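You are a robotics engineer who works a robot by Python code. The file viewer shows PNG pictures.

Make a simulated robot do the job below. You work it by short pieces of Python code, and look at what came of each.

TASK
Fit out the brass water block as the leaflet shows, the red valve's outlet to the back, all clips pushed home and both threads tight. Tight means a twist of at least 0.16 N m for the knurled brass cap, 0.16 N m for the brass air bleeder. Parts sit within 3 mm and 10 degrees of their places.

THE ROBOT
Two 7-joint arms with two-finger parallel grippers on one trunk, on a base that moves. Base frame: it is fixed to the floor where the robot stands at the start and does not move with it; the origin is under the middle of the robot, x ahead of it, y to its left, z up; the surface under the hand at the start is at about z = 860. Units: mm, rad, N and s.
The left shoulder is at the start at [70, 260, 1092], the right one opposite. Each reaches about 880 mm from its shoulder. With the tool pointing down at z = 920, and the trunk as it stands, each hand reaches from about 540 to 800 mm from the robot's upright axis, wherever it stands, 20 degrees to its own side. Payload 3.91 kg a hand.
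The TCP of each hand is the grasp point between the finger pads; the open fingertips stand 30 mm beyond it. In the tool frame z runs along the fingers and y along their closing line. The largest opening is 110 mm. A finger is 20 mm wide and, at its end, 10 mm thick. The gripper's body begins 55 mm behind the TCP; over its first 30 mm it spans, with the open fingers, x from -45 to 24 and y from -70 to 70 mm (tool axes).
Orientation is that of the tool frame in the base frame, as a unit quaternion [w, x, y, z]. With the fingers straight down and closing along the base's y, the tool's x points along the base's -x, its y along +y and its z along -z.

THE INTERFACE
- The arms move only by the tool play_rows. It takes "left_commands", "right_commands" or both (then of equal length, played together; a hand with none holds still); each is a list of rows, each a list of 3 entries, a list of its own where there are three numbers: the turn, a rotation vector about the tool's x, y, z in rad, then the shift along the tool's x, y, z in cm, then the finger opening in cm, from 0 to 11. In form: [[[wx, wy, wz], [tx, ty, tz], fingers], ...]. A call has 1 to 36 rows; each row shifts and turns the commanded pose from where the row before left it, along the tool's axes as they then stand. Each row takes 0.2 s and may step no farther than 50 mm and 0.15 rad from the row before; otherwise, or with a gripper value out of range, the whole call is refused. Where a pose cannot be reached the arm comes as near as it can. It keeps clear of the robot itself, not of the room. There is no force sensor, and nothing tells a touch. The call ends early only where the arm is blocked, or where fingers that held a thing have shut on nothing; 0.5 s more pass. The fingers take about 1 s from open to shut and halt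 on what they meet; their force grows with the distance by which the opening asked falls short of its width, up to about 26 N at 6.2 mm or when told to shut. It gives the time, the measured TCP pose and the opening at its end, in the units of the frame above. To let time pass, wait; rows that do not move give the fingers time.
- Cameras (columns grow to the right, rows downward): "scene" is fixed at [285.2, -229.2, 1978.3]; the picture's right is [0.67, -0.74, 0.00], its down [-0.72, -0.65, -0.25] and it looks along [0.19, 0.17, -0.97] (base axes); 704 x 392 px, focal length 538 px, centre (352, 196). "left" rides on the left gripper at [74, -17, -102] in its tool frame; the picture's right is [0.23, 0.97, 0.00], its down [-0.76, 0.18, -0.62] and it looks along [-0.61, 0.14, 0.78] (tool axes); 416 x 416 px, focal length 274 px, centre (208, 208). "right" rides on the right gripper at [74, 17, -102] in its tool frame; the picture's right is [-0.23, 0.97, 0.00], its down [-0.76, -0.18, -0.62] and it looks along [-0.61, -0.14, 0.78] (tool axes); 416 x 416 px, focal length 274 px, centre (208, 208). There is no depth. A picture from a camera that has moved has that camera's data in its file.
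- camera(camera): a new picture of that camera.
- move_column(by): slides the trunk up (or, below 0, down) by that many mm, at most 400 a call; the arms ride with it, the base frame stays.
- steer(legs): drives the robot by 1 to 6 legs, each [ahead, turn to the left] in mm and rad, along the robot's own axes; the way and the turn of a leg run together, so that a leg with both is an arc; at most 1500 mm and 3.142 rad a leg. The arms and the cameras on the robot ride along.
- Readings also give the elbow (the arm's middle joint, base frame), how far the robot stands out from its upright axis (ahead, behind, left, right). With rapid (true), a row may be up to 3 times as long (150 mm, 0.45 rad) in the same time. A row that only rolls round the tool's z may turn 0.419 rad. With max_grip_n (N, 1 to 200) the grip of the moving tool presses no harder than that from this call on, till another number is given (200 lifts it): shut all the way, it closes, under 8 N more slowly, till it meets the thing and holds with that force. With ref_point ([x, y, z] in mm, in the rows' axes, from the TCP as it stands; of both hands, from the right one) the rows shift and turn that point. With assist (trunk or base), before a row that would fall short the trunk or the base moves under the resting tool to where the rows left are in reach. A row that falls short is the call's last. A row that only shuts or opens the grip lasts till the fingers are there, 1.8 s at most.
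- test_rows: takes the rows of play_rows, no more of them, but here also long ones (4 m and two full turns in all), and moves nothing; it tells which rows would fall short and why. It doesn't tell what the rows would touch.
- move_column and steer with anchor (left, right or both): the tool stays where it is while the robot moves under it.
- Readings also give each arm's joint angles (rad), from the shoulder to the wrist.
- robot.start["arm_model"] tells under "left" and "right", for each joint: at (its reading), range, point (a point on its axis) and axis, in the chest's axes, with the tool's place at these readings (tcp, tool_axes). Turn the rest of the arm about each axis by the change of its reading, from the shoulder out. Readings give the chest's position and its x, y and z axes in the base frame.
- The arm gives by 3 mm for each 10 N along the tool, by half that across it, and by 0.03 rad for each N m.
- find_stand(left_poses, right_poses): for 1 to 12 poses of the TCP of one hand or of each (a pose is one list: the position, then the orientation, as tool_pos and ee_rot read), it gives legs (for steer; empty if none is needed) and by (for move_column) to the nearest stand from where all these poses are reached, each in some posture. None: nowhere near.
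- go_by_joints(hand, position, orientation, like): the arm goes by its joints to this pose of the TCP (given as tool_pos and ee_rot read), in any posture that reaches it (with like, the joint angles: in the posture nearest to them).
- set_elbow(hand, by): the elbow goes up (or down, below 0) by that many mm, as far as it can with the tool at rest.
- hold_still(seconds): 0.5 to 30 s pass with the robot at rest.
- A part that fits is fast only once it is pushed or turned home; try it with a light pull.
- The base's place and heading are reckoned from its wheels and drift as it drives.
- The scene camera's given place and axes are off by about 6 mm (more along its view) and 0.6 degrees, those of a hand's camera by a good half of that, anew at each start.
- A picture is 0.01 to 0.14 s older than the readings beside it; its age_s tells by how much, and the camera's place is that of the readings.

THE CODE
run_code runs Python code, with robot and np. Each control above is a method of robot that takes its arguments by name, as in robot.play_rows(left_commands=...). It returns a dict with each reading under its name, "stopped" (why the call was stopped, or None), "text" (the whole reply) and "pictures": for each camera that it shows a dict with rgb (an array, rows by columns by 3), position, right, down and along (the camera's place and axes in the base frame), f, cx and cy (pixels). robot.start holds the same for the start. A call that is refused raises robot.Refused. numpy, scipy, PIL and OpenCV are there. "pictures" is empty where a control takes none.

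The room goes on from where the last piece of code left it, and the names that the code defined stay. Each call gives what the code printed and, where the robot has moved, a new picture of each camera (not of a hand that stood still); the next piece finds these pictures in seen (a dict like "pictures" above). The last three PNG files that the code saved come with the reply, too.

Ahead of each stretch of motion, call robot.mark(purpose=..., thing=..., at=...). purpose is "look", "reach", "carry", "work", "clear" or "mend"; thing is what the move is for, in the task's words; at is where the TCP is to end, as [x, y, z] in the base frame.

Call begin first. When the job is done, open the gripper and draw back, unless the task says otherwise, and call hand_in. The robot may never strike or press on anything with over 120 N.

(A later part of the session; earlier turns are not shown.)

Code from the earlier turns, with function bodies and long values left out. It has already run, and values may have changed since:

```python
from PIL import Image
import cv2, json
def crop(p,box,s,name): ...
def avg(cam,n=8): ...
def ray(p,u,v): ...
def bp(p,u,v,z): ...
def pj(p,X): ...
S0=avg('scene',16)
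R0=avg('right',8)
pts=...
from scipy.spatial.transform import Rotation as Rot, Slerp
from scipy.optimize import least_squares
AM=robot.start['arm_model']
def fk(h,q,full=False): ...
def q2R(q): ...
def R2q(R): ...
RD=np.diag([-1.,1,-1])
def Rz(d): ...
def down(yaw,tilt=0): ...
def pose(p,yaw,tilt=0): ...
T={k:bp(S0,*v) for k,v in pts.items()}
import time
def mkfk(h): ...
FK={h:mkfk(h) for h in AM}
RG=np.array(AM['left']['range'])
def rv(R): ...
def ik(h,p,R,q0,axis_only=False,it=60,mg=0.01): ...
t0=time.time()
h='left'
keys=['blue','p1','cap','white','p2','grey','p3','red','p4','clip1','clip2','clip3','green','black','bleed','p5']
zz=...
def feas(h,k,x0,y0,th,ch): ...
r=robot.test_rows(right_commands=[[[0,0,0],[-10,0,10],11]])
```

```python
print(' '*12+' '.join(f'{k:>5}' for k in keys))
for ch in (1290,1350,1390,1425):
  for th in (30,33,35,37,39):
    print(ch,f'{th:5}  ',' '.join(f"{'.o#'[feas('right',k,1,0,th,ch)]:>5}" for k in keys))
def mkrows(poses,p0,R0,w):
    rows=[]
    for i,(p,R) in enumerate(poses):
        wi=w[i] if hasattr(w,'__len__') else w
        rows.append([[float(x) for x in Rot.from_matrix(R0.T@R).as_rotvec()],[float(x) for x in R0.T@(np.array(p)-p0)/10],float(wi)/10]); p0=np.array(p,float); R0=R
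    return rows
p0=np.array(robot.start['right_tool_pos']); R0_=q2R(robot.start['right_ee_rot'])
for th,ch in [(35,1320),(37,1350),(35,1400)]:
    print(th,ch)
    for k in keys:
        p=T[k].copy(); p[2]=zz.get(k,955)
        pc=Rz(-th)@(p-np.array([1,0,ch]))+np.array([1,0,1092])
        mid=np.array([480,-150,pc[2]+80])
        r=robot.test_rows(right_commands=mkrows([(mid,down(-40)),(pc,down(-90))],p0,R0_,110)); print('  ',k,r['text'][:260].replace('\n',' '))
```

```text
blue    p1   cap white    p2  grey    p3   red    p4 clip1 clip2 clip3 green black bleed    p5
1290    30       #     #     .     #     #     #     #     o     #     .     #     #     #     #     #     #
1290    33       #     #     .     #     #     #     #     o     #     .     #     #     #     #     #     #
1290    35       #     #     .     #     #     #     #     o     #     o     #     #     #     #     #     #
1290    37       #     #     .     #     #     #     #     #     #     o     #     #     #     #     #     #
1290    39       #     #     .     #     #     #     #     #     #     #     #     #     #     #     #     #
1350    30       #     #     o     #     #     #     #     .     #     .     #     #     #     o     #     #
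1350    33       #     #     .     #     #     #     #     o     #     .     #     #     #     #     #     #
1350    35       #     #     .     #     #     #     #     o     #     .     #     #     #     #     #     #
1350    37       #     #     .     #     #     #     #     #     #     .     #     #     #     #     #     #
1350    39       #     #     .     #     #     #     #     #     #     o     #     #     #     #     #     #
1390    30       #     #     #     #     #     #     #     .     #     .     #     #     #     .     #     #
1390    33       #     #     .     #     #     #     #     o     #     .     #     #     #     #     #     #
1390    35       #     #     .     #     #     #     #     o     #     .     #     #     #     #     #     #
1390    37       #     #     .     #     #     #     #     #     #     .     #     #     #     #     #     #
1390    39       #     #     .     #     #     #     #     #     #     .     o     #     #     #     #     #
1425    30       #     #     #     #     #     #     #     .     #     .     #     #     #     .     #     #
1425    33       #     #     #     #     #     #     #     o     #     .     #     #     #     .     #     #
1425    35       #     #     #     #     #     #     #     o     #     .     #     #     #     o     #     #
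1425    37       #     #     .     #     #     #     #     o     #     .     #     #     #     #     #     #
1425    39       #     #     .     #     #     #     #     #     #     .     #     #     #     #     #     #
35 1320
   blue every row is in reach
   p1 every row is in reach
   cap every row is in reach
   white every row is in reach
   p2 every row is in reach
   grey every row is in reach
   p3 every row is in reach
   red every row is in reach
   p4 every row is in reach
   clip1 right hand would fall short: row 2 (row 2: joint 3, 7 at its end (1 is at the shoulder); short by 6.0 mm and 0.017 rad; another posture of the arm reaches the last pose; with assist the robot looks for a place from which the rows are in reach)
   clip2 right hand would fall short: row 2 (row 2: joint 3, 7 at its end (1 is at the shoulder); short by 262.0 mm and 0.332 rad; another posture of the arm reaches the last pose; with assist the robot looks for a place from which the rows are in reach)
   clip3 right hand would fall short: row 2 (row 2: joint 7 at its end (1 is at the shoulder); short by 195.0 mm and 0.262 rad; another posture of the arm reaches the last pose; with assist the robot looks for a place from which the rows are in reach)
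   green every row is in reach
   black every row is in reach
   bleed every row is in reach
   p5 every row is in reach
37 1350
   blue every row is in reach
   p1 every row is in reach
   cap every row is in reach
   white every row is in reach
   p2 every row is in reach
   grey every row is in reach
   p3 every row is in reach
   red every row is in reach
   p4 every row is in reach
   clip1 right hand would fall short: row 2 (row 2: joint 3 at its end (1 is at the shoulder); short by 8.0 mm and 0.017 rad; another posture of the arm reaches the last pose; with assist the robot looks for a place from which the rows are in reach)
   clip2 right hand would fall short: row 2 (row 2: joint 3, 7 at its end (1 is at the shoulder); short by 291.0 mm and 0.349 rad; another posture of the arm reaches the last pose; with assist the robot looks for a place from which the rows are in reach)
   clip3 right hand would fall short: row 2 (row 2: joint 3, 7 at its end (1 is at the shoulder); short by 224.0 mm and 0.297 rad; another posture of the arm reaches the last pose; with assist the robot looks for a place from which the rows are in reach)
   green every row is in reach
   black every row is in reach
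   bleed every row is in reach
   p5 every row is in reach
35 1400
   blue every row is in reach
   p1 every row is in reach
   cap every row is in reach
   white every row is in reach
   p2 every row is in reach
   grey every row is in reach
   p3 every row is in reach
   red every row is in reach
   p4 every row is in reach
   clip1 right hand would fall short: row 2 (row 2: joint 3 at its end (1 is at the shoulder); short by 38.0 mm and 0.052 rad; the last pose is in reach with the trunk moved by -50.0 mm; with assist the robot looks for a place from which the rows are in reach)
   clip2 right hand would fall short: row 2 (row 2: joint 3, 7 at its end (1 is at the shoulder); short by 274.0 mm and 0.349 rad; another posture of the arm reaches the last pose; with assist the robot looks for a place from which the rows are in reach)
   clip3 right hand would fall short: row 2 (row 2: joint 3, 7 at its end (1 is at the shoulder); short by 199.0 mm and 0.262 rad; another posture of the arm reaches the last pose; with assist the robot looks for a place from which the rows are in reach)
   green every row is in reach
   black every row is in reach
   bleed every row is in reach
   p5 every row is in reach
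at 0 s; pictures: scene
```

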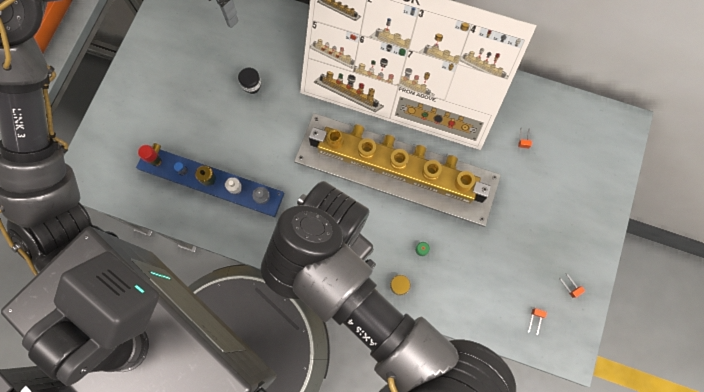

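```python
def tst(th,ch,k,yaw,dz=0):
    p=T[k].copy(); p[2]=zz.get(k,955)+dz
    pc=Rz(-th)@(p-np.array([1,0,ch]))+np.array([1,0,1092]); y=yaw-th
    mid=np.array([480,-200,pc[2]+80]); m2=(mid+pc)/2; m2[0]=max(m2[0],400)
    ps=[((p0+mid)/2,down(-90)),(mid,down(-179)),(m2,down(-179)),(pc,down(-179)),(pc,down((y-179)/2)),(pc,down(y))]
    r=robot.test_rows(right_commands=mkrows(ps,p0,R0_,110)); return r['text']
for th,ch in [(37,1320),(39,1310)]:
    print(th,ch)
    for k,ys in [('cap',[-30,-60,-90,-150]),('clip1',[38,38-360]),('clip2',[83-360]),('clip3',[-156]),('red',[22.5,-67.5,-157.5,-247.5]),('p1',[22.5,0,-337.5]),('p2',[22.5,-337.5]),('p3',[22.5,-337.5]),('p4',[22.5,-337.5]),('p5',[0,-30,-360]),('black',[22.5,-67.5])]:
        for y in ys: print('  ',k,y,tst(th,ch,k,y)[:130])
```

```text
37 1320
   cap -30 every row is in reach
   cap -60 every row is in reach
   cap -90 every row is in reach
   cap -150 every row is in reach
   clip1 38 right hand would fall short: row 6 (row 6: joint 3, 7 at its end (1 is at the shoulder); short by 1.0 mm and 1.553 rad; another po
   clip1 -322 every row is in reach
   clip2 -277 every row is in reach
   clip3 -156 every row is in reach
   red 22.5 every row is in reach
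   red -67.5 every row is in reach
   red -157.5 every row is in reach
   red -247.5 every row is in reach
   p1 22.5 right hand would fall short: row 6 (row 6: joint 3, 7 at its end (1 is at the shoulder); short by 2.0 mm and 0.157 rad; another po
   p1 0 every row is in reach
   p1 -337.5 every row is in reach
   p2 22.5 right hand would fall short: row 6 (row 6: joint 3, 7 at its end (1 is at the shoulder); short by 2.0 mm and 0.332 rad; another po
   p2 -337.5 every row is in reach
   p3 22.5 right hand would fall short: row 6 (row 6: joint 3, 7 at its end (1 is at the shoulder); short by 1.0 mm and 0.541 rad; another po
   p3 -337.5 every row is in reach
   p4 22.5 right hand would fall short: row 6 (row 6: joint 3, 7 at its end (1 is at the shoulder); short by 2.0 mm and 0.75 rad; another pos
   p4 -337.5 every row is in reach
   p5 0 right hand would fall short: row 6 (row 6: joint 3, 7 at its end (1 is at the shoulder); short by 2.0 mm and 0.593 rad; another po
   p5 -30 right hand would fall short: row 6 (row 6: joint 3, 7 at its end (1 is at the shoulder); short by 1.0 mm and 0.07 rad; another pos
   p5 -360 every row is in reach
   black 22.5 every row is in reach
   black -67.5 every row is in reach
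39 1310
   cap -30 every row is in reach
   cap -60 every row is in reach
   cap -90 every row is in reach
   cap -150 every row is in reach
   clip1 38 right hand would fall short: row 6 (row 6: joint 3, 7 at its end (1 is at the shoulder); short by 1.0 mm and 1.536 rad; another po
   clip1 -322 every row is in reach
   clip2 -277 every row is in reach
   clip3 -156 every row is in reach
   red 22.5 every row is in reach
   red -67.5 every row is in reach
   red -157.5 every row is in reach
   red -247.5 every row is in reach
   p1 22.5 right hand would fall short: row 6 (row 6: joint 3, 7 at its end (1 is at the shoulder); short by 1.0 mm and 0.14 rad; another pos
   p1 0 every row is in reach
   p1 -337.5 every row is in reach
   p2 22.5 right hand would fall short: row 6 (row 6: joint 3, 7 at its end (1 is at the shoulder); short by 2.0 mm and 0.314 rad; another po
   p2 -337.5 every row is in reach
   p3 22.5 right hand would fall short: row 6 (row 6: joint 3, 7 at its end (1 is at the shoulder); short by 2.0 mm and 0.524 rad; another po
   p3 -337.5 every row is in reach
   p4 22.5 right hand would fall short: row 6 (row 6: joint 3, 7 at its end (1 is at the shoulder); short by 1.0 mm and 0.768 rad; another po
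   p4 -337.5 every row is in reach
   p5 0 right hand would fall short: row 6 (row 6: joint 3, 7 at its end (1 is at the shoulder); short by 1.0 mm and 0.611 rad; another po
   p5 -30 right hand would fall short: row 6 (row 6: joint 7 at its end (1 is at the shoulder); short by 0.0 mm and 0.105 rad; another postu
   p5 -360 every row is in reach
   black 22.5 every row is in reach
   black -67.5 every row is in reach
at 0 s; pictures: scene
```

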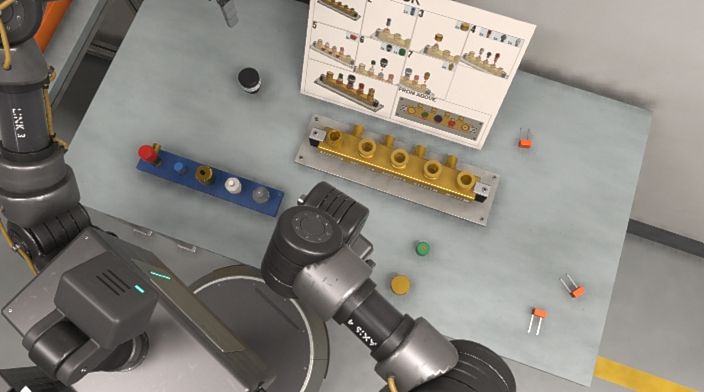

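```python
V={}  # stored views
def show(r):
    global st
    st=r
    R=q2R(r['right_ee_rot']); 
    print('t',r['time'],'stopped',r['stopped'],'pos',r['right_tool_pos'],'yaw %.2f'%np.degrees(np.arctan2(-R[1,0],-R[0,0])),'z',R[:,2],'w',r['right_width'])
    print('   q',r['right_joint angles'],'chest',r['chest position'],'base',r['robot x, y, heading'])
def snap(name,n=6):
    p=avg('right',n); p['st']={k:v for k,v in st.items() if k!='pictures'}; V[name]=p; return p
R0['st']={k:v for k,v in robot.start.items() if k!='pictures'}; V['v0']=R0
robot.mark(purpose='reach',thing='blue strainer',at=[296,265,935])
r=robot.move_column(by=228,anchor='right'); show(r)
r=robot.steer(legs=[[0,0.649]]); show(r); print(r['text'])
p=snap('v1'); crop(p,(0,0,416,300),4,'c.png')
```

```text
t 3.9 stopped None pos [368.0, -119.9, 1135.6] yaw -0.00 z [ 0.  0. -1.] w 110.1
   q [1.962, 0.314, -1.719, 2.356, -1.288, 0.244, -2.662] chest [-0.9, 2.7, 1319.5] base [3.4, 0.9, -0.003]
t 6.5 stopped None pos [364.7, 131.0, 1137.1] yaw 37.45 z [ 0.  0. -1.] w 110.1
   q [1.963, 0.312, -1.717, 2.354, -1.29, 0.248, -2.663] chest [-2.1, 0.5, 1319.3] base [-1.7, -0.2, 0.656]
time: 6.5
left_tool_pos: [214.4, 611.4, 1375.9]
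left_ee_rot: [0.0, -0.323, 0.947, 0.0]
left_width: 110.1
left_joint angles: [2.546, 0.382, -2.512, 1.314, -1.456, 0.948, 2.115]
left_elbow: [-1.4, 484.4, 1601.6]
right_tool_pos: [364.7, 131.0, 1137.1]
right_ee_rot: [0.0, -0.321, 0.947, 0.0]
right_width: 110.1
right_joint angles: [1.963, 0.312, -1.717, 2.354, -1.29, 0.248, -2.663]
right_elbow: [540.3, -25.9, 1457.1]
trunk travel left (down, up): [-829.0, 111.0]
robot x, y, heading: [-1.7, -0.2, 0.656]
stands out: [594.0, 284.0, 466.0, 419.0]
chest position: [-2.1, 0.5, 1319.3]
chest axes: [[0.7925, 0.6099, 0.0], [-0.6099, 0.7925, -0.0007], [-0.0004, 0.0006, 1.0]]
at 6 s; pictures: scene, right, left, c.png
```

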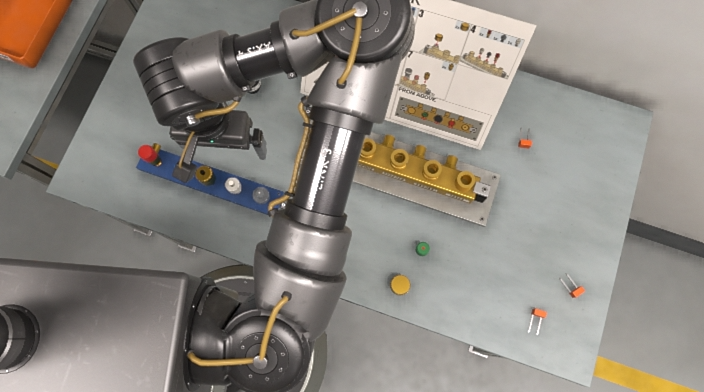

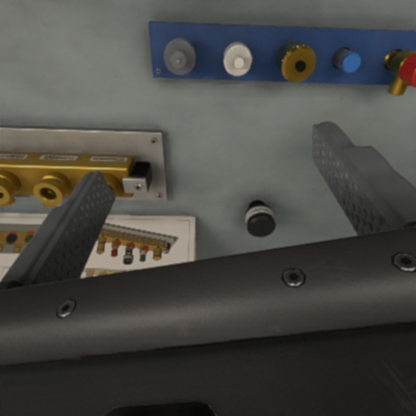

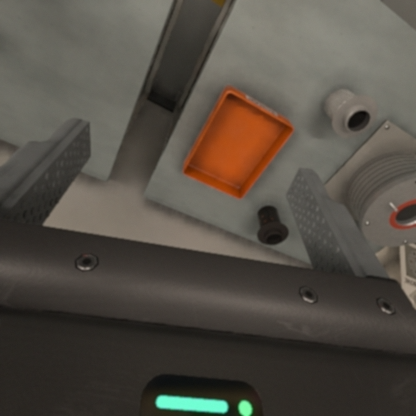

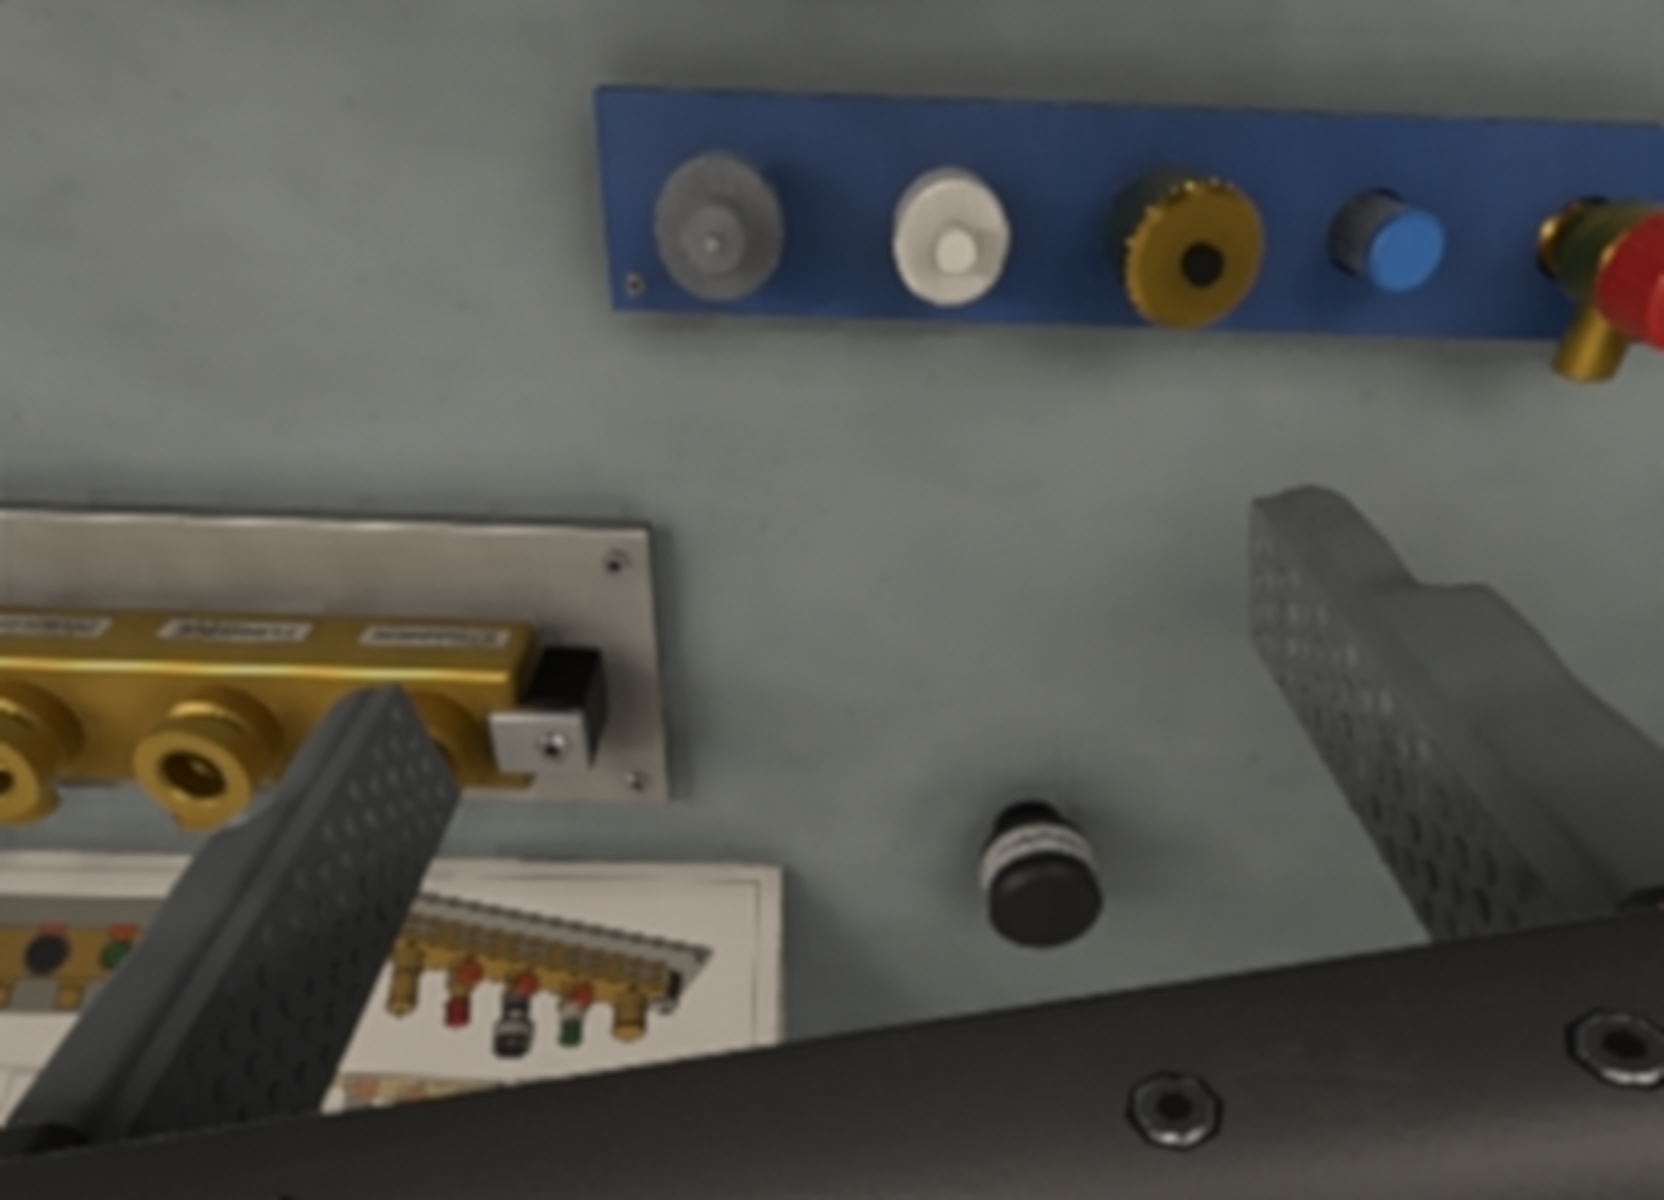

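```python
def tri(obs):
    A=np.zeros((3,3)); b=np.zeros(3)
    for p,u,v in obs:
        d=ray(p,u,v); M=np.eye(3)-np.outer(d,d); A+=M; b+=M@p['position']
    X=np.linalg.solve(A,b); return X,[np.round(pj(p,X)-[u,v],2) for p,u,v in obs]
v1=V['v1']
def s4(x,y): return (120+x/4,50+y/4)
for k,a,b in [('blue',s4(234,467),(1404,250)),('bleedtip',s4(331,490),(1202,264)),('whitetip',s4(446,531),(955,251)),('greytip',s4(559,572),(712,243)),('trayscrew',s4(635,574),(634,285)),
              ('plate fl screw',s4(724,431),(615,563)),('plate bl screw',s4(785,275),(637,780)),('clamp screw',s4(783,332),(552,745)),('p2',s4(988,388),(191,770)),('black',s4(515,110),(1044,902))]:
    print(k,*tri([(S0,*a),(v1,b[0]/4,b[1]/4)]))
for k,a,b in [('trayscrew',(1529,187),(634,285)),('plate fl screw',(1546,470),(615,563)),('p2',(1282,865),(191,770))]:
    print(k,*tri([(V['v0'],a[0]/4,a[1]/4),(v1,b[0]/4,b[1]/4)]))
def camrel(p):
    R=q2R(p['st']['right_ee_rot']); t=np.array(p['st']['right_tool_pos'])
    return R.T@(p['position']-t),R.T@np.stack([p['right'],p['down'],p['along']],1)
for k in V: print(k,*camrel(V[k]))
for k in V:
    s=V[k]['st']; t,R,_,_=FK['right'](np.array(s['right_joint angles'])); C=np.array(s['chest axes']).T; print(C@t+s['chest position'],s['right_tool_pos'],rv(C@R@q2R(s['right_ee_rot']).T))
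```

```text
blue [ 293.537  216.982 1010.689] [array([-0.05,  1.42]), array([0.11, 3.94])]
bleedtip [319.574 232.082 875.779] [array([-0.62,  1.46]), array([-0.72,  3.2 ])]
whitetip [342.407 156.951 911.765] [array([-0.61,  1.59]), array([-0.37,  3.72])]
greytip [365.707  96.803 917.622] [array([-0.5 ,  1.36]), array([0.04, 3.21])]
trayscrew [395.026  78.898 875.312] [array([-0.42,  1.41]), array([0.27, 2.9 ])]
plate fl screw [487.511 100.91  866.241] [array([0.1, 1. ]), array([0.67, 1.45])]
plate bl screw [577.181 138.461 865.43 ] [array([0.28, 0.72]), array([0.65, 0.81])]
clamp screw [540.122 101.467 912.444] [array([0.27, 0.96]), array([0.85, 1.24])]
p2 [580.498  -5.667 939.332] [array([0.14, 1.31]), array([1.14, 1.79])]
black [541.487 307.067 898.16 ] [array([-0.48, -0.33]), array([-0.7, -0.3])]
trayscrew [388.982  78.037 881.629] [array([-0.01,  1.35]), array([ 0.41, -1.17])]
plate fl screw [479.118  99.397 876.296] [array([0.1 , 1.03]), array([ 0.34, -0.9 ])]
p2 [572.009  -5.146 944.76 ] [array([0.09, 0.47]), array([ 0.22, -0.45])]
v0 [  73.764   18.148 -101.8  ] [[-0.229 -0.762 -0.606]
 [ 0.973 -0.177 -0.145]
 [ 0.003 -0.623  0.782]]
v1 [  72.914   16.799 -101.1  ] [[-0.227 -0.761 -0.608]
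 [ 0.974 -0.177 -0.141]
 [-0.001 -0.624  0.781]]
[ 368.596 -119.346 1136.495] [367.8, -119.5, 1136.3] [ 0.001 -0.001 -0.001]
[ 362.546  129.906 1136.403] [364.7, 131.0, 1137.1] [-0.002 -0.001  0.002]
at 6 s; pictures: none, as the robot has not moved
```

```python
from scipy.ndimage import gaussian_filter1d
cmd=np.array([364.7,131.0,1137.1,37.45,0.0,110.0])  # x,y,z,yaw,tilt,width as commanded
def plan(wps,v=40,wmax=8.0,rnd=15,start=None,ease=True):
    c=cmd.copy() if start is None else np.array(start,float); W=[c]
    for w in wps:
        n=W[-1].copy()
        for i,x in enumerate(w):
            if x is not None: n[i]=x
        W.append(n)
    cost=lambda a,b:max(np.linalg.norm(b[:3]-a[:3])/v,np.hypot(b[3]-a[3],b[4]-a[4])/wmax,1e-6)
    D=[W[0]]
    for a,b in zip(W[:-1],W[1:]):
        n=max(2,int(cost(a,b)*v)); D+=[a+(b-a)*(i+1)/n for i in range(n)]
    D=np.array(D)
    if len(W)>2 and rnd>0:
        m=min(int(4*rnd),len(D)-1); E=np.vstack([2*D[0]-D[m:0:-1],D,2*D[-1]-D[-2:-m-2:-1]])
        D=gaussian_filter1d(E,rnd,axis=0,mode='nearest')[m:m+len(D)]; D[0]=W[0]; D[-1]=W[-1]
    s=np.r_[0,np.cumsum([cost(a,b) for a,b in zip(D[:-1],D[1:])])]; L=s[-1]
    n=1
    while True:
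        pr=np.array([min(1,.45*(i+1),.35*(n-i)) for i in range(n)]) if ease else np.ones(n)
        if pr.sum()>=L-1e-6: break
        n+=1
    ss=np.cumsum(pr)/pr.sum()*L
    return np.array([[np.interp(x,s,D[:,j]) for j in range(6)] for x in ss])
def rows_of(P,c):
    return mkrows([(x[:3],down(x[3],x[4])) for x in P],c[:3].copy(),down(c[3],c[4]),[x[5] for x in P])
LOG=[]
def play(P,test=True,quiet=False,**kw):
    global cmd,st
    nch=int(np.ceil(len(P)/36))
    for Q in np.array_split(np.array(P),nch):
        rows=rows_of(Q,cmd)
        if test:
            t=robot.test_rows(right_commands=rows)['text']
            if 'every row is in reach' not in t: print('NOT PLAYED',t); raise RuntimeError(t)
        r=robot.play_rows(right_commands=rows,**kw); cmd=Q[-1].copy(); st=r; LOG.append((cmd.copy(),{k:v for k,v in r.items() if k!='pictures'}))
        if r['stopped']: show(r); print(r['text']); raise RuntimeError('stopped')
    if not quiet: show(r)
    print('   cmd',cmd,'meas-cmd',np.array(r['right_tool_pos'])-cmd[:3],'rot(mrad)',1000*rv(q2R(r['right_ee_rot'])@down(cmd[3],cmd[4]).T).round(4),'w',r['right_width'])
    return r
def go(wps,v=40,wmax=8.0,rnd=15,ease=True,**kw): return play(plan(wps,v,wmax,rnd,ease=ease),**kw)
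def snap(name,n=6,box=(0,0,416,300),s=4,fn='c.png'):
    p=avg('right',n); p['st']={k:v for k,v in st.items() if k!='pictures'}; p['cmd']=cmd.copy(); V[name]=p
    if fn: crop(p,box,s,fn)
    return p
V['v1']['cmd']=cmd.copy()
print(bp(v1,351,62.5,910))
go([(297,258,1030,-30,0,60)])
snap('v2');
```

```text
[289.264 265.905 910.   ]
t 9.3 stopped None pos [296.9, 258.6, 1028.0] yaw -29.91 z [ 0.002 -0.001 -1.   ] w 59.1
   q [1.745, -0.101, -1.873, 1.885, -1.216, 0.07, -1.562] chest [-1.6, -0.0, 1319.5] base [-1.6, -0.2, 0.656]
   cmd [ 297.  258. 1030.  -30.    0.   60.] meas-cmd [-0.1  0.6 -2. ] rot(mrad) [-0.5 -1.9  1.6] w 59.1
at 9 s; pictures: scene, right, c.png
```

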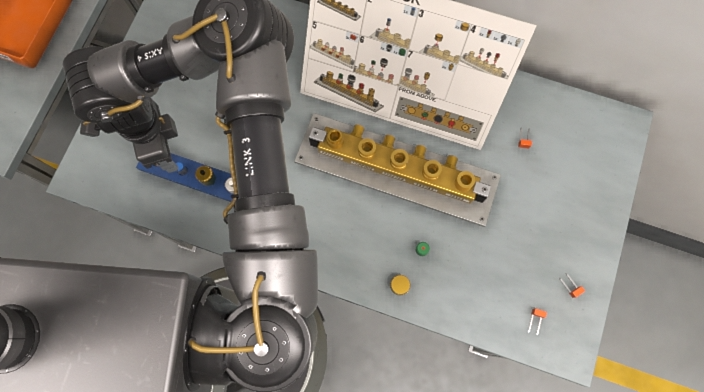

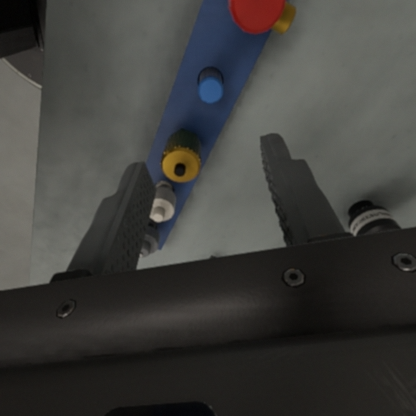

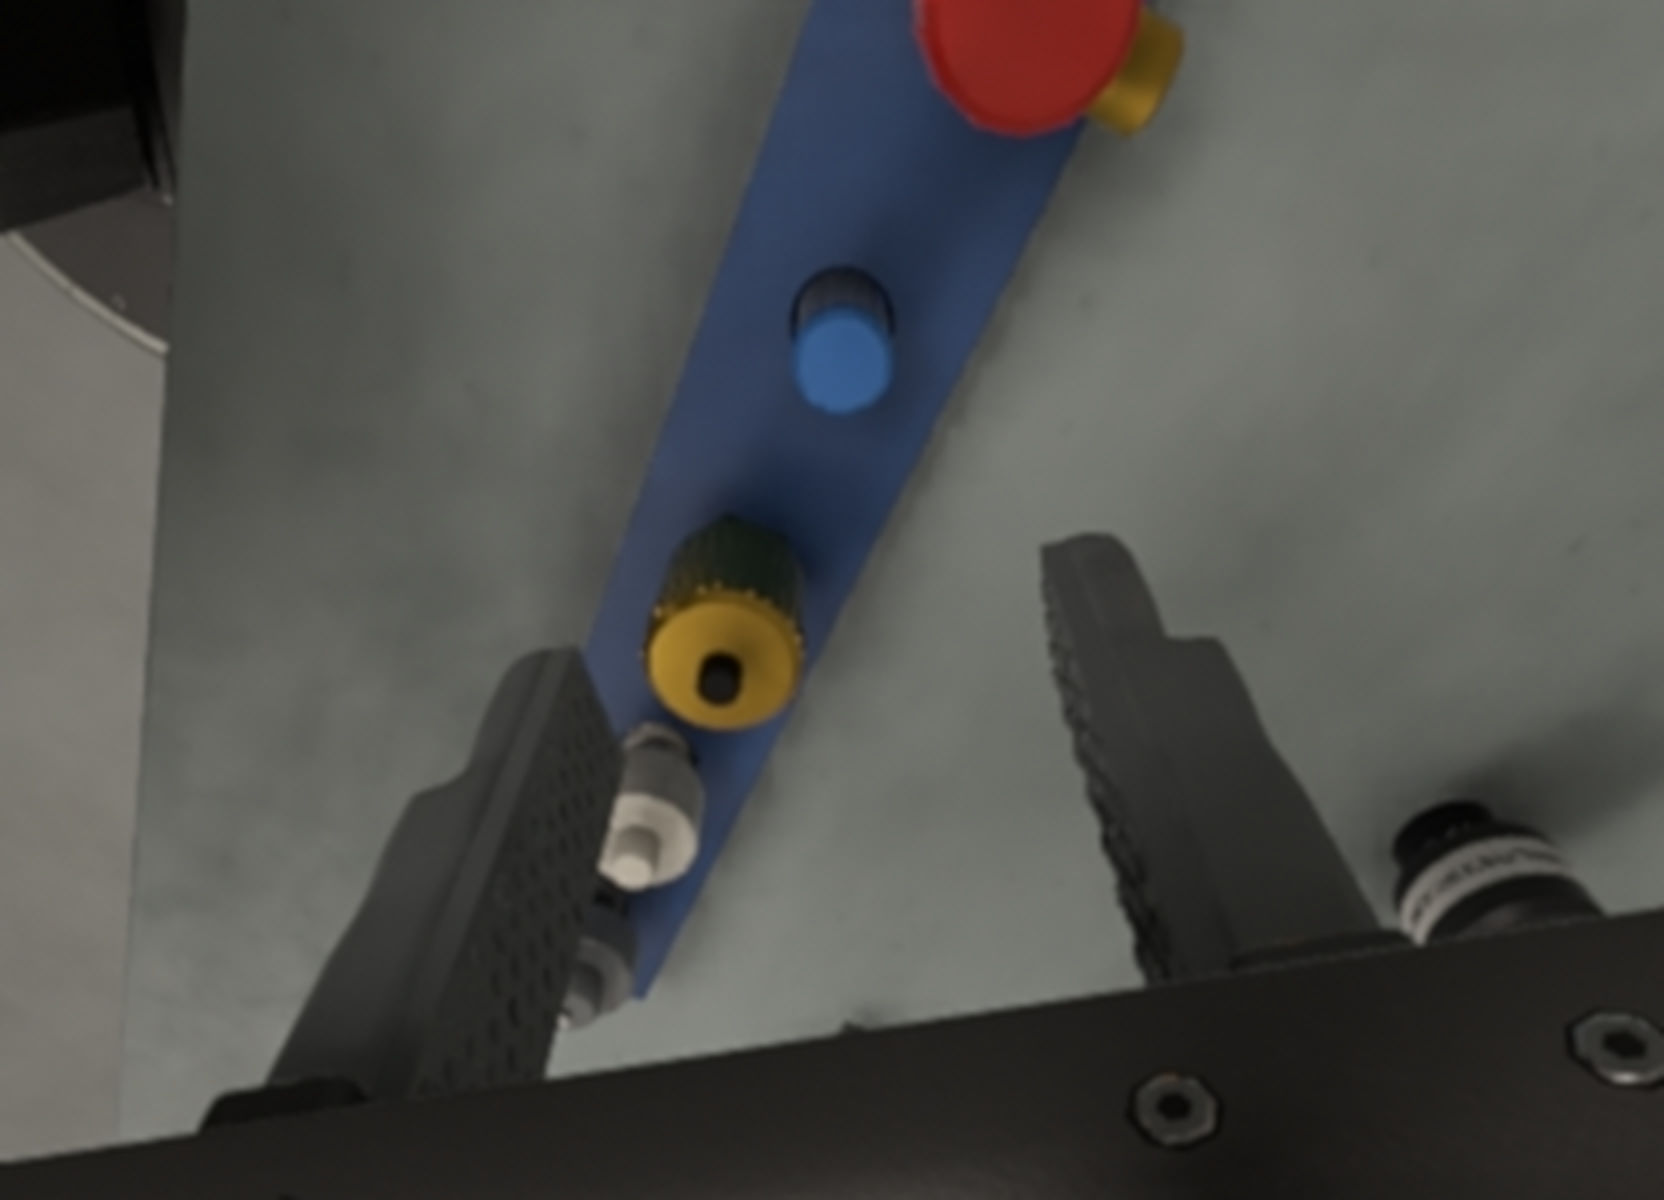

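```python
v2=V['v2']
for k,a,b in [('blue',(843,363),(1404,250)),('bleedtip',(718,686),(1202,264)),('bleedtop',(724,665),(1194,255)),('whitetip',(631,870),(955,251)),('greytip',(563,1022),(712,243)),('traycorner',(643,999),(613,310))]:
    print(k,*tri([(v2,a[0]/4,a[1]/4),(v1,b[0]/4,b[1]/4)]))
for k in V: print(k,*camrel(V[k]))
for k in V:
    s=V[k]['st']; t,R,_,_=FK['right'](np.array(s['right_joint angles'])); C=np.array(s['chest axes']).T; print(C@t+s['chest position'],Rz(np.degrees(.656))@t+[-1.65,-.2,1319.5],s['right_tool_pos'],rv(C@R@q2R(s['right_ee_rot']).T))
for i in range(3):
    p=robot.camera(camera='right')['pictures']['right']; print(p['position'],p['along'])
print(st['pictures'].keys(), seen['right']['position'])
```

```text
blue [289.008 268.975 903.831] [array([0.16, 0.08]), array([ 0.02, -0.11])]
bleedtip [313.152 210.467 931.874] [array([0.18, 0.09]), array([ 0.03, -0.16])]
bleedtop [313.171 210.706 922.915] [array([-0.27, -0.16]), array([-0.07,  0.33])]
whitetip [336.972 153.089 925.987] [array([0.25, 0.12]), array([ 0.04, -0.27])]
greytip [360.907  95.73  925.672] [array([0.27, 0.13]), array([ 0.03, -0.34])]
traycorner [400.678  73.878 876.552] [array([0.29, 0.15]), array([ 0.01, -0.37])]
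v0 [  73.764   18.148 -101.8  ] [[-0.229 -0.762 -0.606]
 [ 0.973 -0.177 -0.145]
 [ 0.003 -0.623  0.782]]
v1 [  72.914   16.799 -101.1  ] [[-0.227 -0.761 -0.608]
 [ 0.974 -0.177 -0.141]
 [-0.001 -0.624  0.781]]
v2 [  74.244   17.568 -104.635] [[-0.227 -0.761 -0.607]
 [ 0.974 -0.176 -0.143]
 [ 0.002 -0.624  0.782]]
[ 368.596 -119.346 1136.495] [ 362.658  129.476 1364.257] [367.8, -119.5, 1136.3] [ 0.001 -0.001 -0.001]
[ 362.546  129.906 1136.403] [ 362.906  129.342 1136.519] [364.7, 131.0, 1137.1] [-0.002 -0.001  0.002]
[ 295.332  258.128 1029.264] [ 295.215  258.042 1029.305] [296.9, 258.6, 1028.0] [-0.002  0.001 -0.001]
[ 241.1  310.9 1132.5] [ 0.457 -0.427 -0.78 ]
[ 241.1  310.9 1132.5] [ 0.457 -0.427 -0.78 ]
[ 241.1  310.9 1132.5] [ 0.457 -0.427 -0.78 ]
dict_keys([]) [ 241.1  310.9 1132.5]
at 9 s; pictures: none, as the robot has not moved
```

```python
go([(289.5,269,955,-30,0,38)])
v3=snap('v3')
```

```text
t 10.6 stopped None pos [291.2, 267.5, 952.2] yaw -29.91 z [ 0.001 -0.004 -1.   ] w 38.0
   q [1.609, -0.161, -2.002, 1.754, -1.138, -0.035, -1.639] chest [-1.1, 0.5, 1318.2] base [-1.6, -0.2, 0.656]
   cmd [289.5 269.  955.  -30.    0.   38. ] meas-cmd [ 1.7 -1.5 -2.8] rot(mrad) [-4.4 -0.9  1.6] w 38.0
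at 11 s; pictures: scene, right, c.png
```

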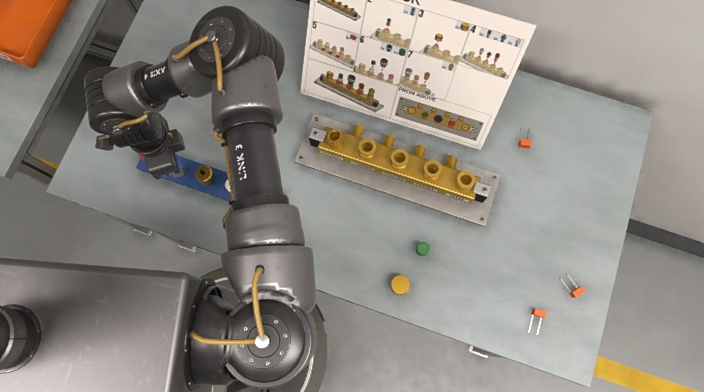

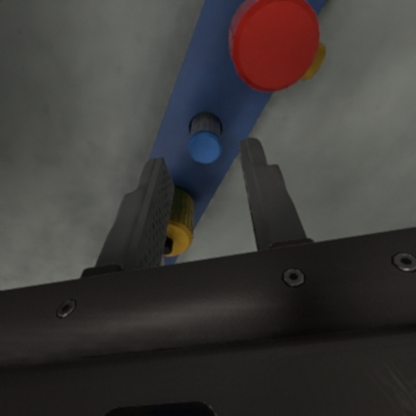

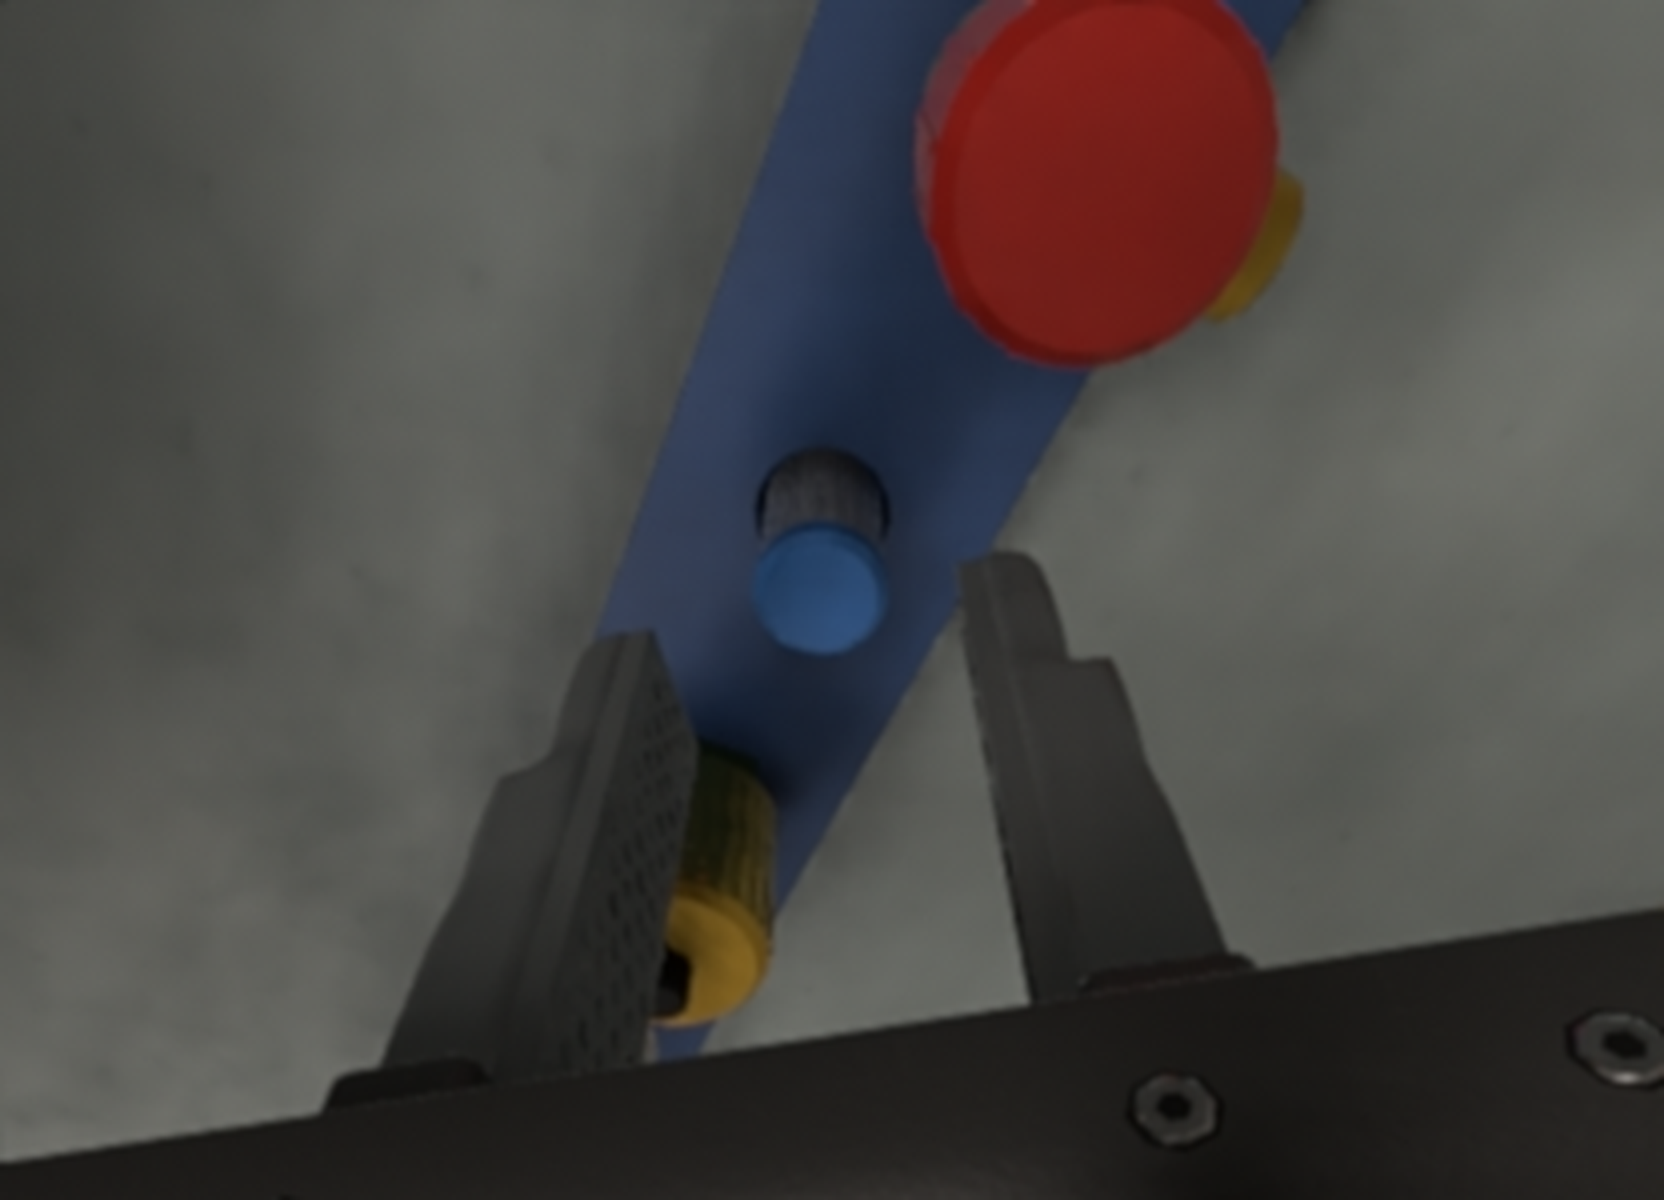

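```python
tc0=np.array([74,17.2,-102.]); al=np.array([-.607,-.142,.7818]); ri=np.array([-.2277,.9737,0]); al/=np.linalg.norm(al); ri-=al*(ri@al); ri/=np.linalg.norm(ri); Rc0=np.stack([ri,np.cross(al,ri),al],1)
def ests(p):
    s=p['st']; out=[(np.array(s['right_tool_pos']),q2R(s['right_ee_rot']))]
    Rc=np.stack([p['right'],p['down'],p['along']],1); U,_,W=np.linalg.svd(Rc@Rc0.T); R=U@W; out.append((p['position']-R@tc0,R))
    t,R,_,_=FK['right'](np.array(s['right_joint angles'])); B=Rz(np.degrees(.6555)); out.append((B@t+[-1.0,0,1319.5],B@R))
    return out
for k in ['v1','v2','v3']:
    p=V[k]; print(k,p['st']['trunk travel left (down, up)'])
    for t,R in ests(p): print('   ',t-p['cmd'][:3],1000*rv(R@down(*p['cmd'][3:5]).T))
def grid(p,box,s,gain=1.0,step=5):
    a=np.clip(255*(p['f32']/255*gain)**0.8,0,255).astype(np.uint8)
    im=np.array(Image.fromarray(a).crop(box).resize(((box[2]-box[0])*s,(box[3]-box[1])*s),Image.BICUBIC))
    for u in range(-(-box[0]//step)*step,box[2],step):
        for v in range(-(-box[1]//step)*step,box[3],step): cv2.circle(im,((u-box[0])*s,(v-box[1])*s),1,(0,255,255),-1)
        if u%(2*step)==0: cv2.putText(im,str(u),((u-box[0])*s-12,12),0,.4,(255,255,0),1)
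    for v in range(-(-box[1]//(2*step))*2*step,box[3],2*step): cv2.putText(im,str(v),(0,(v-box[1])*s+4),0,.4,(255,255,0),1)
    return im
ims=[grid(V['v0'],(80,160,125,210),10,1.5),grid(V['v0'],(300,115,345,165),10,1.5),grid(V['v2'],(125,150,170,200),10,1.5),grid(V['v2'],(245,125,290,175),10,1.5),grid(V['v3'],(145,145,190,195),10,1.8),grid(V['v3'],(225,130,270,180),10,1.8)]
Image.fromarray(np.vstack([np.hstack(ims[0::2]),np.hstack(ims[1::2])])).save('a.png')
TC={'position':tc0,'right':Rc0[:,0],'down':Rc0[:,1],'along':Rc0[:,2],'f':274.,'cx':208.,'cy':208.}
for w in (110.1,59.1,38):
    print(w,pj(TC,[[10,-w/2,30],[-10,-w/2,30],[10,w/2,30],[-10,w/2,30]]).round(1).tolist())
```

```text
v1 [-829.0, 111.0]
    [0. 0. 0.] [ 0.     0.    -0.005]
    [ 1.121  0.517 -0.836] [ 0.947 -0.489  1.127]
    [-1.079 -1.64  -0.581] [-1.032 -0.825  1.884]
v2 [-829.0, 111.0]
    [-0.1  0.6 -2. ] [-0.518 -1.932  1.621]
    [-0.193  0.89   0.679] [-2.428 -0.949  2.398]
    [-1.006  0.093 -0.695] [-2.044 -0.512  0.425]
v3 [-829.0, 111.0]
    [ 1.7 -1.5 -2.8] [-4.382 -0.897  1.621]
    [ 1.672 -0.831 -4.236] [-5.09   1.82   3.301]
    [ 1.059 -2.21  -1.097] [-6.471 -0.894  3.73 ]
110.1 [[107.7, 170.8], [122.7, 198.9], [311.1, 127.2], [311.1, 161.8]]
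59.1 [[151.0, 161.5], [163.0, 190.9], [260.0, 138.1], [264.0, 171.1]]
38 [[169.5, 157.5], [180.3, 187.5], [239.6, 142.5], [245.2, 174.8]]
at 11 s; pictures: a.png
```

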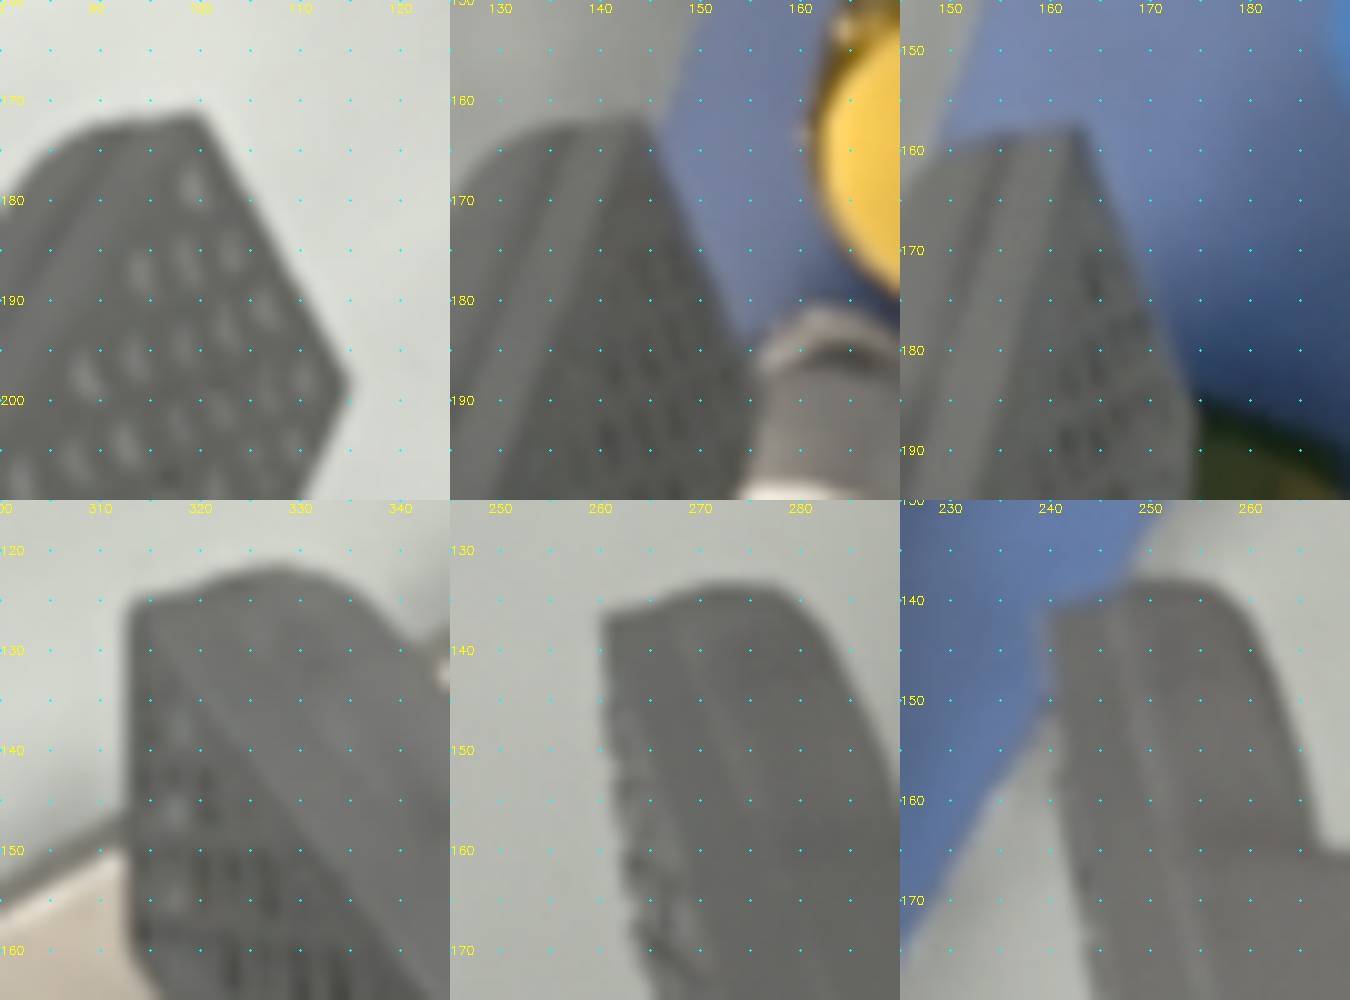

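```python
from scipy.ndimage import map_coordinates
def Ex(r): return cv2.Rodrigues(np.asarray(r,float))[0]
def fused(p):
    E=ests(p); t=.3*E[0][0]+.3*E[1][0]+.4*E[2][0]; R=E[0][1]; return t,Ex(np.mean([rv(e[1]@R.T) for e in E],0))@R
PAR={'he':np.zeros(6),'fin':np.array([1.1,9.7,30.]),'f':np.array([274.])}
PRI={'he':(np.zeros(6),np.array([3,3,4,6,6,6.])),'fin':(np.array([1.1,9.7,30.]),np.array([1,1,.5])),'f':(np.array([274.]),np.array([.5]))}
OBS={}  # key -> (names, fn)
def vpose(k,P=None):
    P=P or PAR
    if 'fz' not in V[k]:
        V[k]['fz']=fused(V[k])
    if k not in PAR:
        PAR[k]=np.zeros(6); PRI[k]=(np.zeros(6),np.array([.5,.5,.5,.8,.8,.8]))
    t,R=V[k]['fz']; d=P[k]; return t+d[:3],Ex(d[3:]/1000)@R
def cam(k=None,P=None):
    P=P or PAR
    t=tc0+P['he'][:3]; Rc=Ex(P['he'][3:]/1000)@Rc0
    if k is not None:
        tt,R=vpose(k,P); t=tt+R@t; Rc=R@Rc
    return {'position':t,'right':Rc[:,0],'down':Rc[:,1],'along':Rc[:,2],'f':P['f'][0],'cx':208.,'cy':208.}
FO=np.array([(110.1,1,-1,99.9,170.8),(110.1,-1,-1,115.2,198.3),(110.1,1,1,312.7,125.2),(110.1,-1,1,312.7,159.3),(59.1,1,-1,144.6,161.0),(59.1,1,1,260.1,136.5),(38,1,-1,163.1,157.2),(38,1,1,239.3,140.7)])
def fres(P):
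    d,hx,z=P['fin']; X=np.c_[FO[:,1]*hx,FO[:,2]*(FO[:,0]/2+d),np.full(len(FO),z)]; return ((pj(cam(None,P),X)-FO[:,3:])/.35).ravel()
OBS['fin']=(['he','fin','f'],fres)
def addpt(name,k,u,v,sig=.4,z=None):
    vpose(k)
    if name not in PAR: PAR[name]=bp(cam(k),u,v,z or 900); PRI[name]=(PAR[name].copy(),np.full(3,200.))
    OBS[(name,k)]=(['he','f',k,name],lambda P:(pj(cam(k,P),P[name][:3])-[u,v])/sig)
def solve(it=4,free=None,verbose=True):
    names=[n for n in PAR if (free is None or n in free)]; off={}; N=0
    for n in names: off[n]=N; N+=len(PAR[n])
    for _ in range(it):
        H=np.eye(N)*1e-8; g=np.zeros(N); chi={}
        for n in names:
            if n in PRI:
                i=off[n]+np.arange(len(PAR[n])); H[i,i]+=1/PRI[n][1]**2; g[i]+=(PAR[n]-PRI[n][0])/PRI[n][1]**2
        for key,(ns,fn) in OBS.items():
            ns=[n for n in ns if n in off]
            if not ns: continue
            r=fn(PAR); J=[]; idx=[]
            for n in ns:
                for j in range(len(PAR[n])):
                    PAR[n][j]+=1e-3; J.append((fn(PAR)-r)/1e-3); PAR[n][j]-=1e-3; idx.append(off[n]+j)
            J=np.array(J).T; w=1/(1+(r/2.5)**2); H[np.ix_(idx,idx)]+=J.T@(J*w[:,None]); g[idx]+=J.T@(r*w); chi[key]=np.sqrt(np.mean(r**2))
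        C=np.linalg.inv(H); d=-C@g
        for n in names: PAR[n]+=d[off[n]:off[n]+len(PAR[n])]
    global SD; SD={n:np.sqrt(np.diag(C))[off[n]:off[n]+len(PAR[n])] for n in names}
    if verbose: print('worst',[(k,round(float(v),2)) for k,v in sorted(chi.items(),key=lambda x:-x[1])[:5]])
def rep(*ns):
    for n in ns: print(n,PAR[n].round(2),'+-',SD.get(n,np.zeros(1)).round(2))
for n,a,b in [('blue',(843,363),(1404,250)),('bleedtip',(718,686),(1202,264)),('whitetip',(631,870),(955,251)),('greytip',(563,1022),(712,243)),('traycorner',(643,999),(613,310))]:
    addpt(n,'v2',a[0]/4,a[1]/4); addpt(n,'v1',b[0]/4,b[1]/4)
addpt('blue','v3',820/4,594/4)
solve(); rep('he','fin','f','blue','bleedtip','whitetip','greytip','traycorner','v1','v2','v3')
t,R=vpose('v3'); print(t,'blue in tool',R.T@(PAR['blue']-t))
Image.fromarray(np.hstack([grid(V['v1'],(325,35,375,85),10,1.5),grid(V['v2'],(185,60,235,110),10,1.5),grid(V['v3'],(180,120,230,170),10,1.8)])).save('a.png')
```

```text
worst [(('blue', 'v2'), 0.65), (('traycorner', 'v2'), 0.42), ('fin', 0.4), (('traycorner', 'v1'), 0.35), (('blue', 'v3'), 0.3)]
he [-2.43  1.11  3.23 -0.26 -3.24 -0.94] +- [0.59 0.55 0.76 3.13 3.58 1.92]
fin [ 1.11  9.56 29.95] +- [0.17 0.09 0.5 ]
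f [274.08] +- [0.49]
blue [290.15 268.63 905.95] +- [0.52 0.51 1.5 ]
bleedtip [314.01 211.41 932.15] +- [0.54 0.64 1.24]
whitetip [337.72 154.7  925.66] +- [0.57 0.76 1.26]
greytip [361.61  97.78 924.84] +- [0.62 0.89 1.4 ]
traycorner [401.09  76.18 876.54] +- [0.79 1.19 1.91]
v1 [ 0.05  0.04  0.    0.05  0.01 -0.2 ] +- [0.45 0.49 0.5  0.8  0.79 0.78]
v2 [-0.29 -0.42  0.05 -0.16  0.05  0.19] +- [0.39 0.39 0.49 0.79 0.79 0.78]
v3 [ 0.24  0.37 -0.05  0.04 -0.03 -0.  ] +- [0.43 0.42 0.49 0.8  0.8  0.8 ]
[291.171 267.789 952.403] blue in tool [ 1.43   0.429 46.447]
at 11 s; pictures: a.png
```

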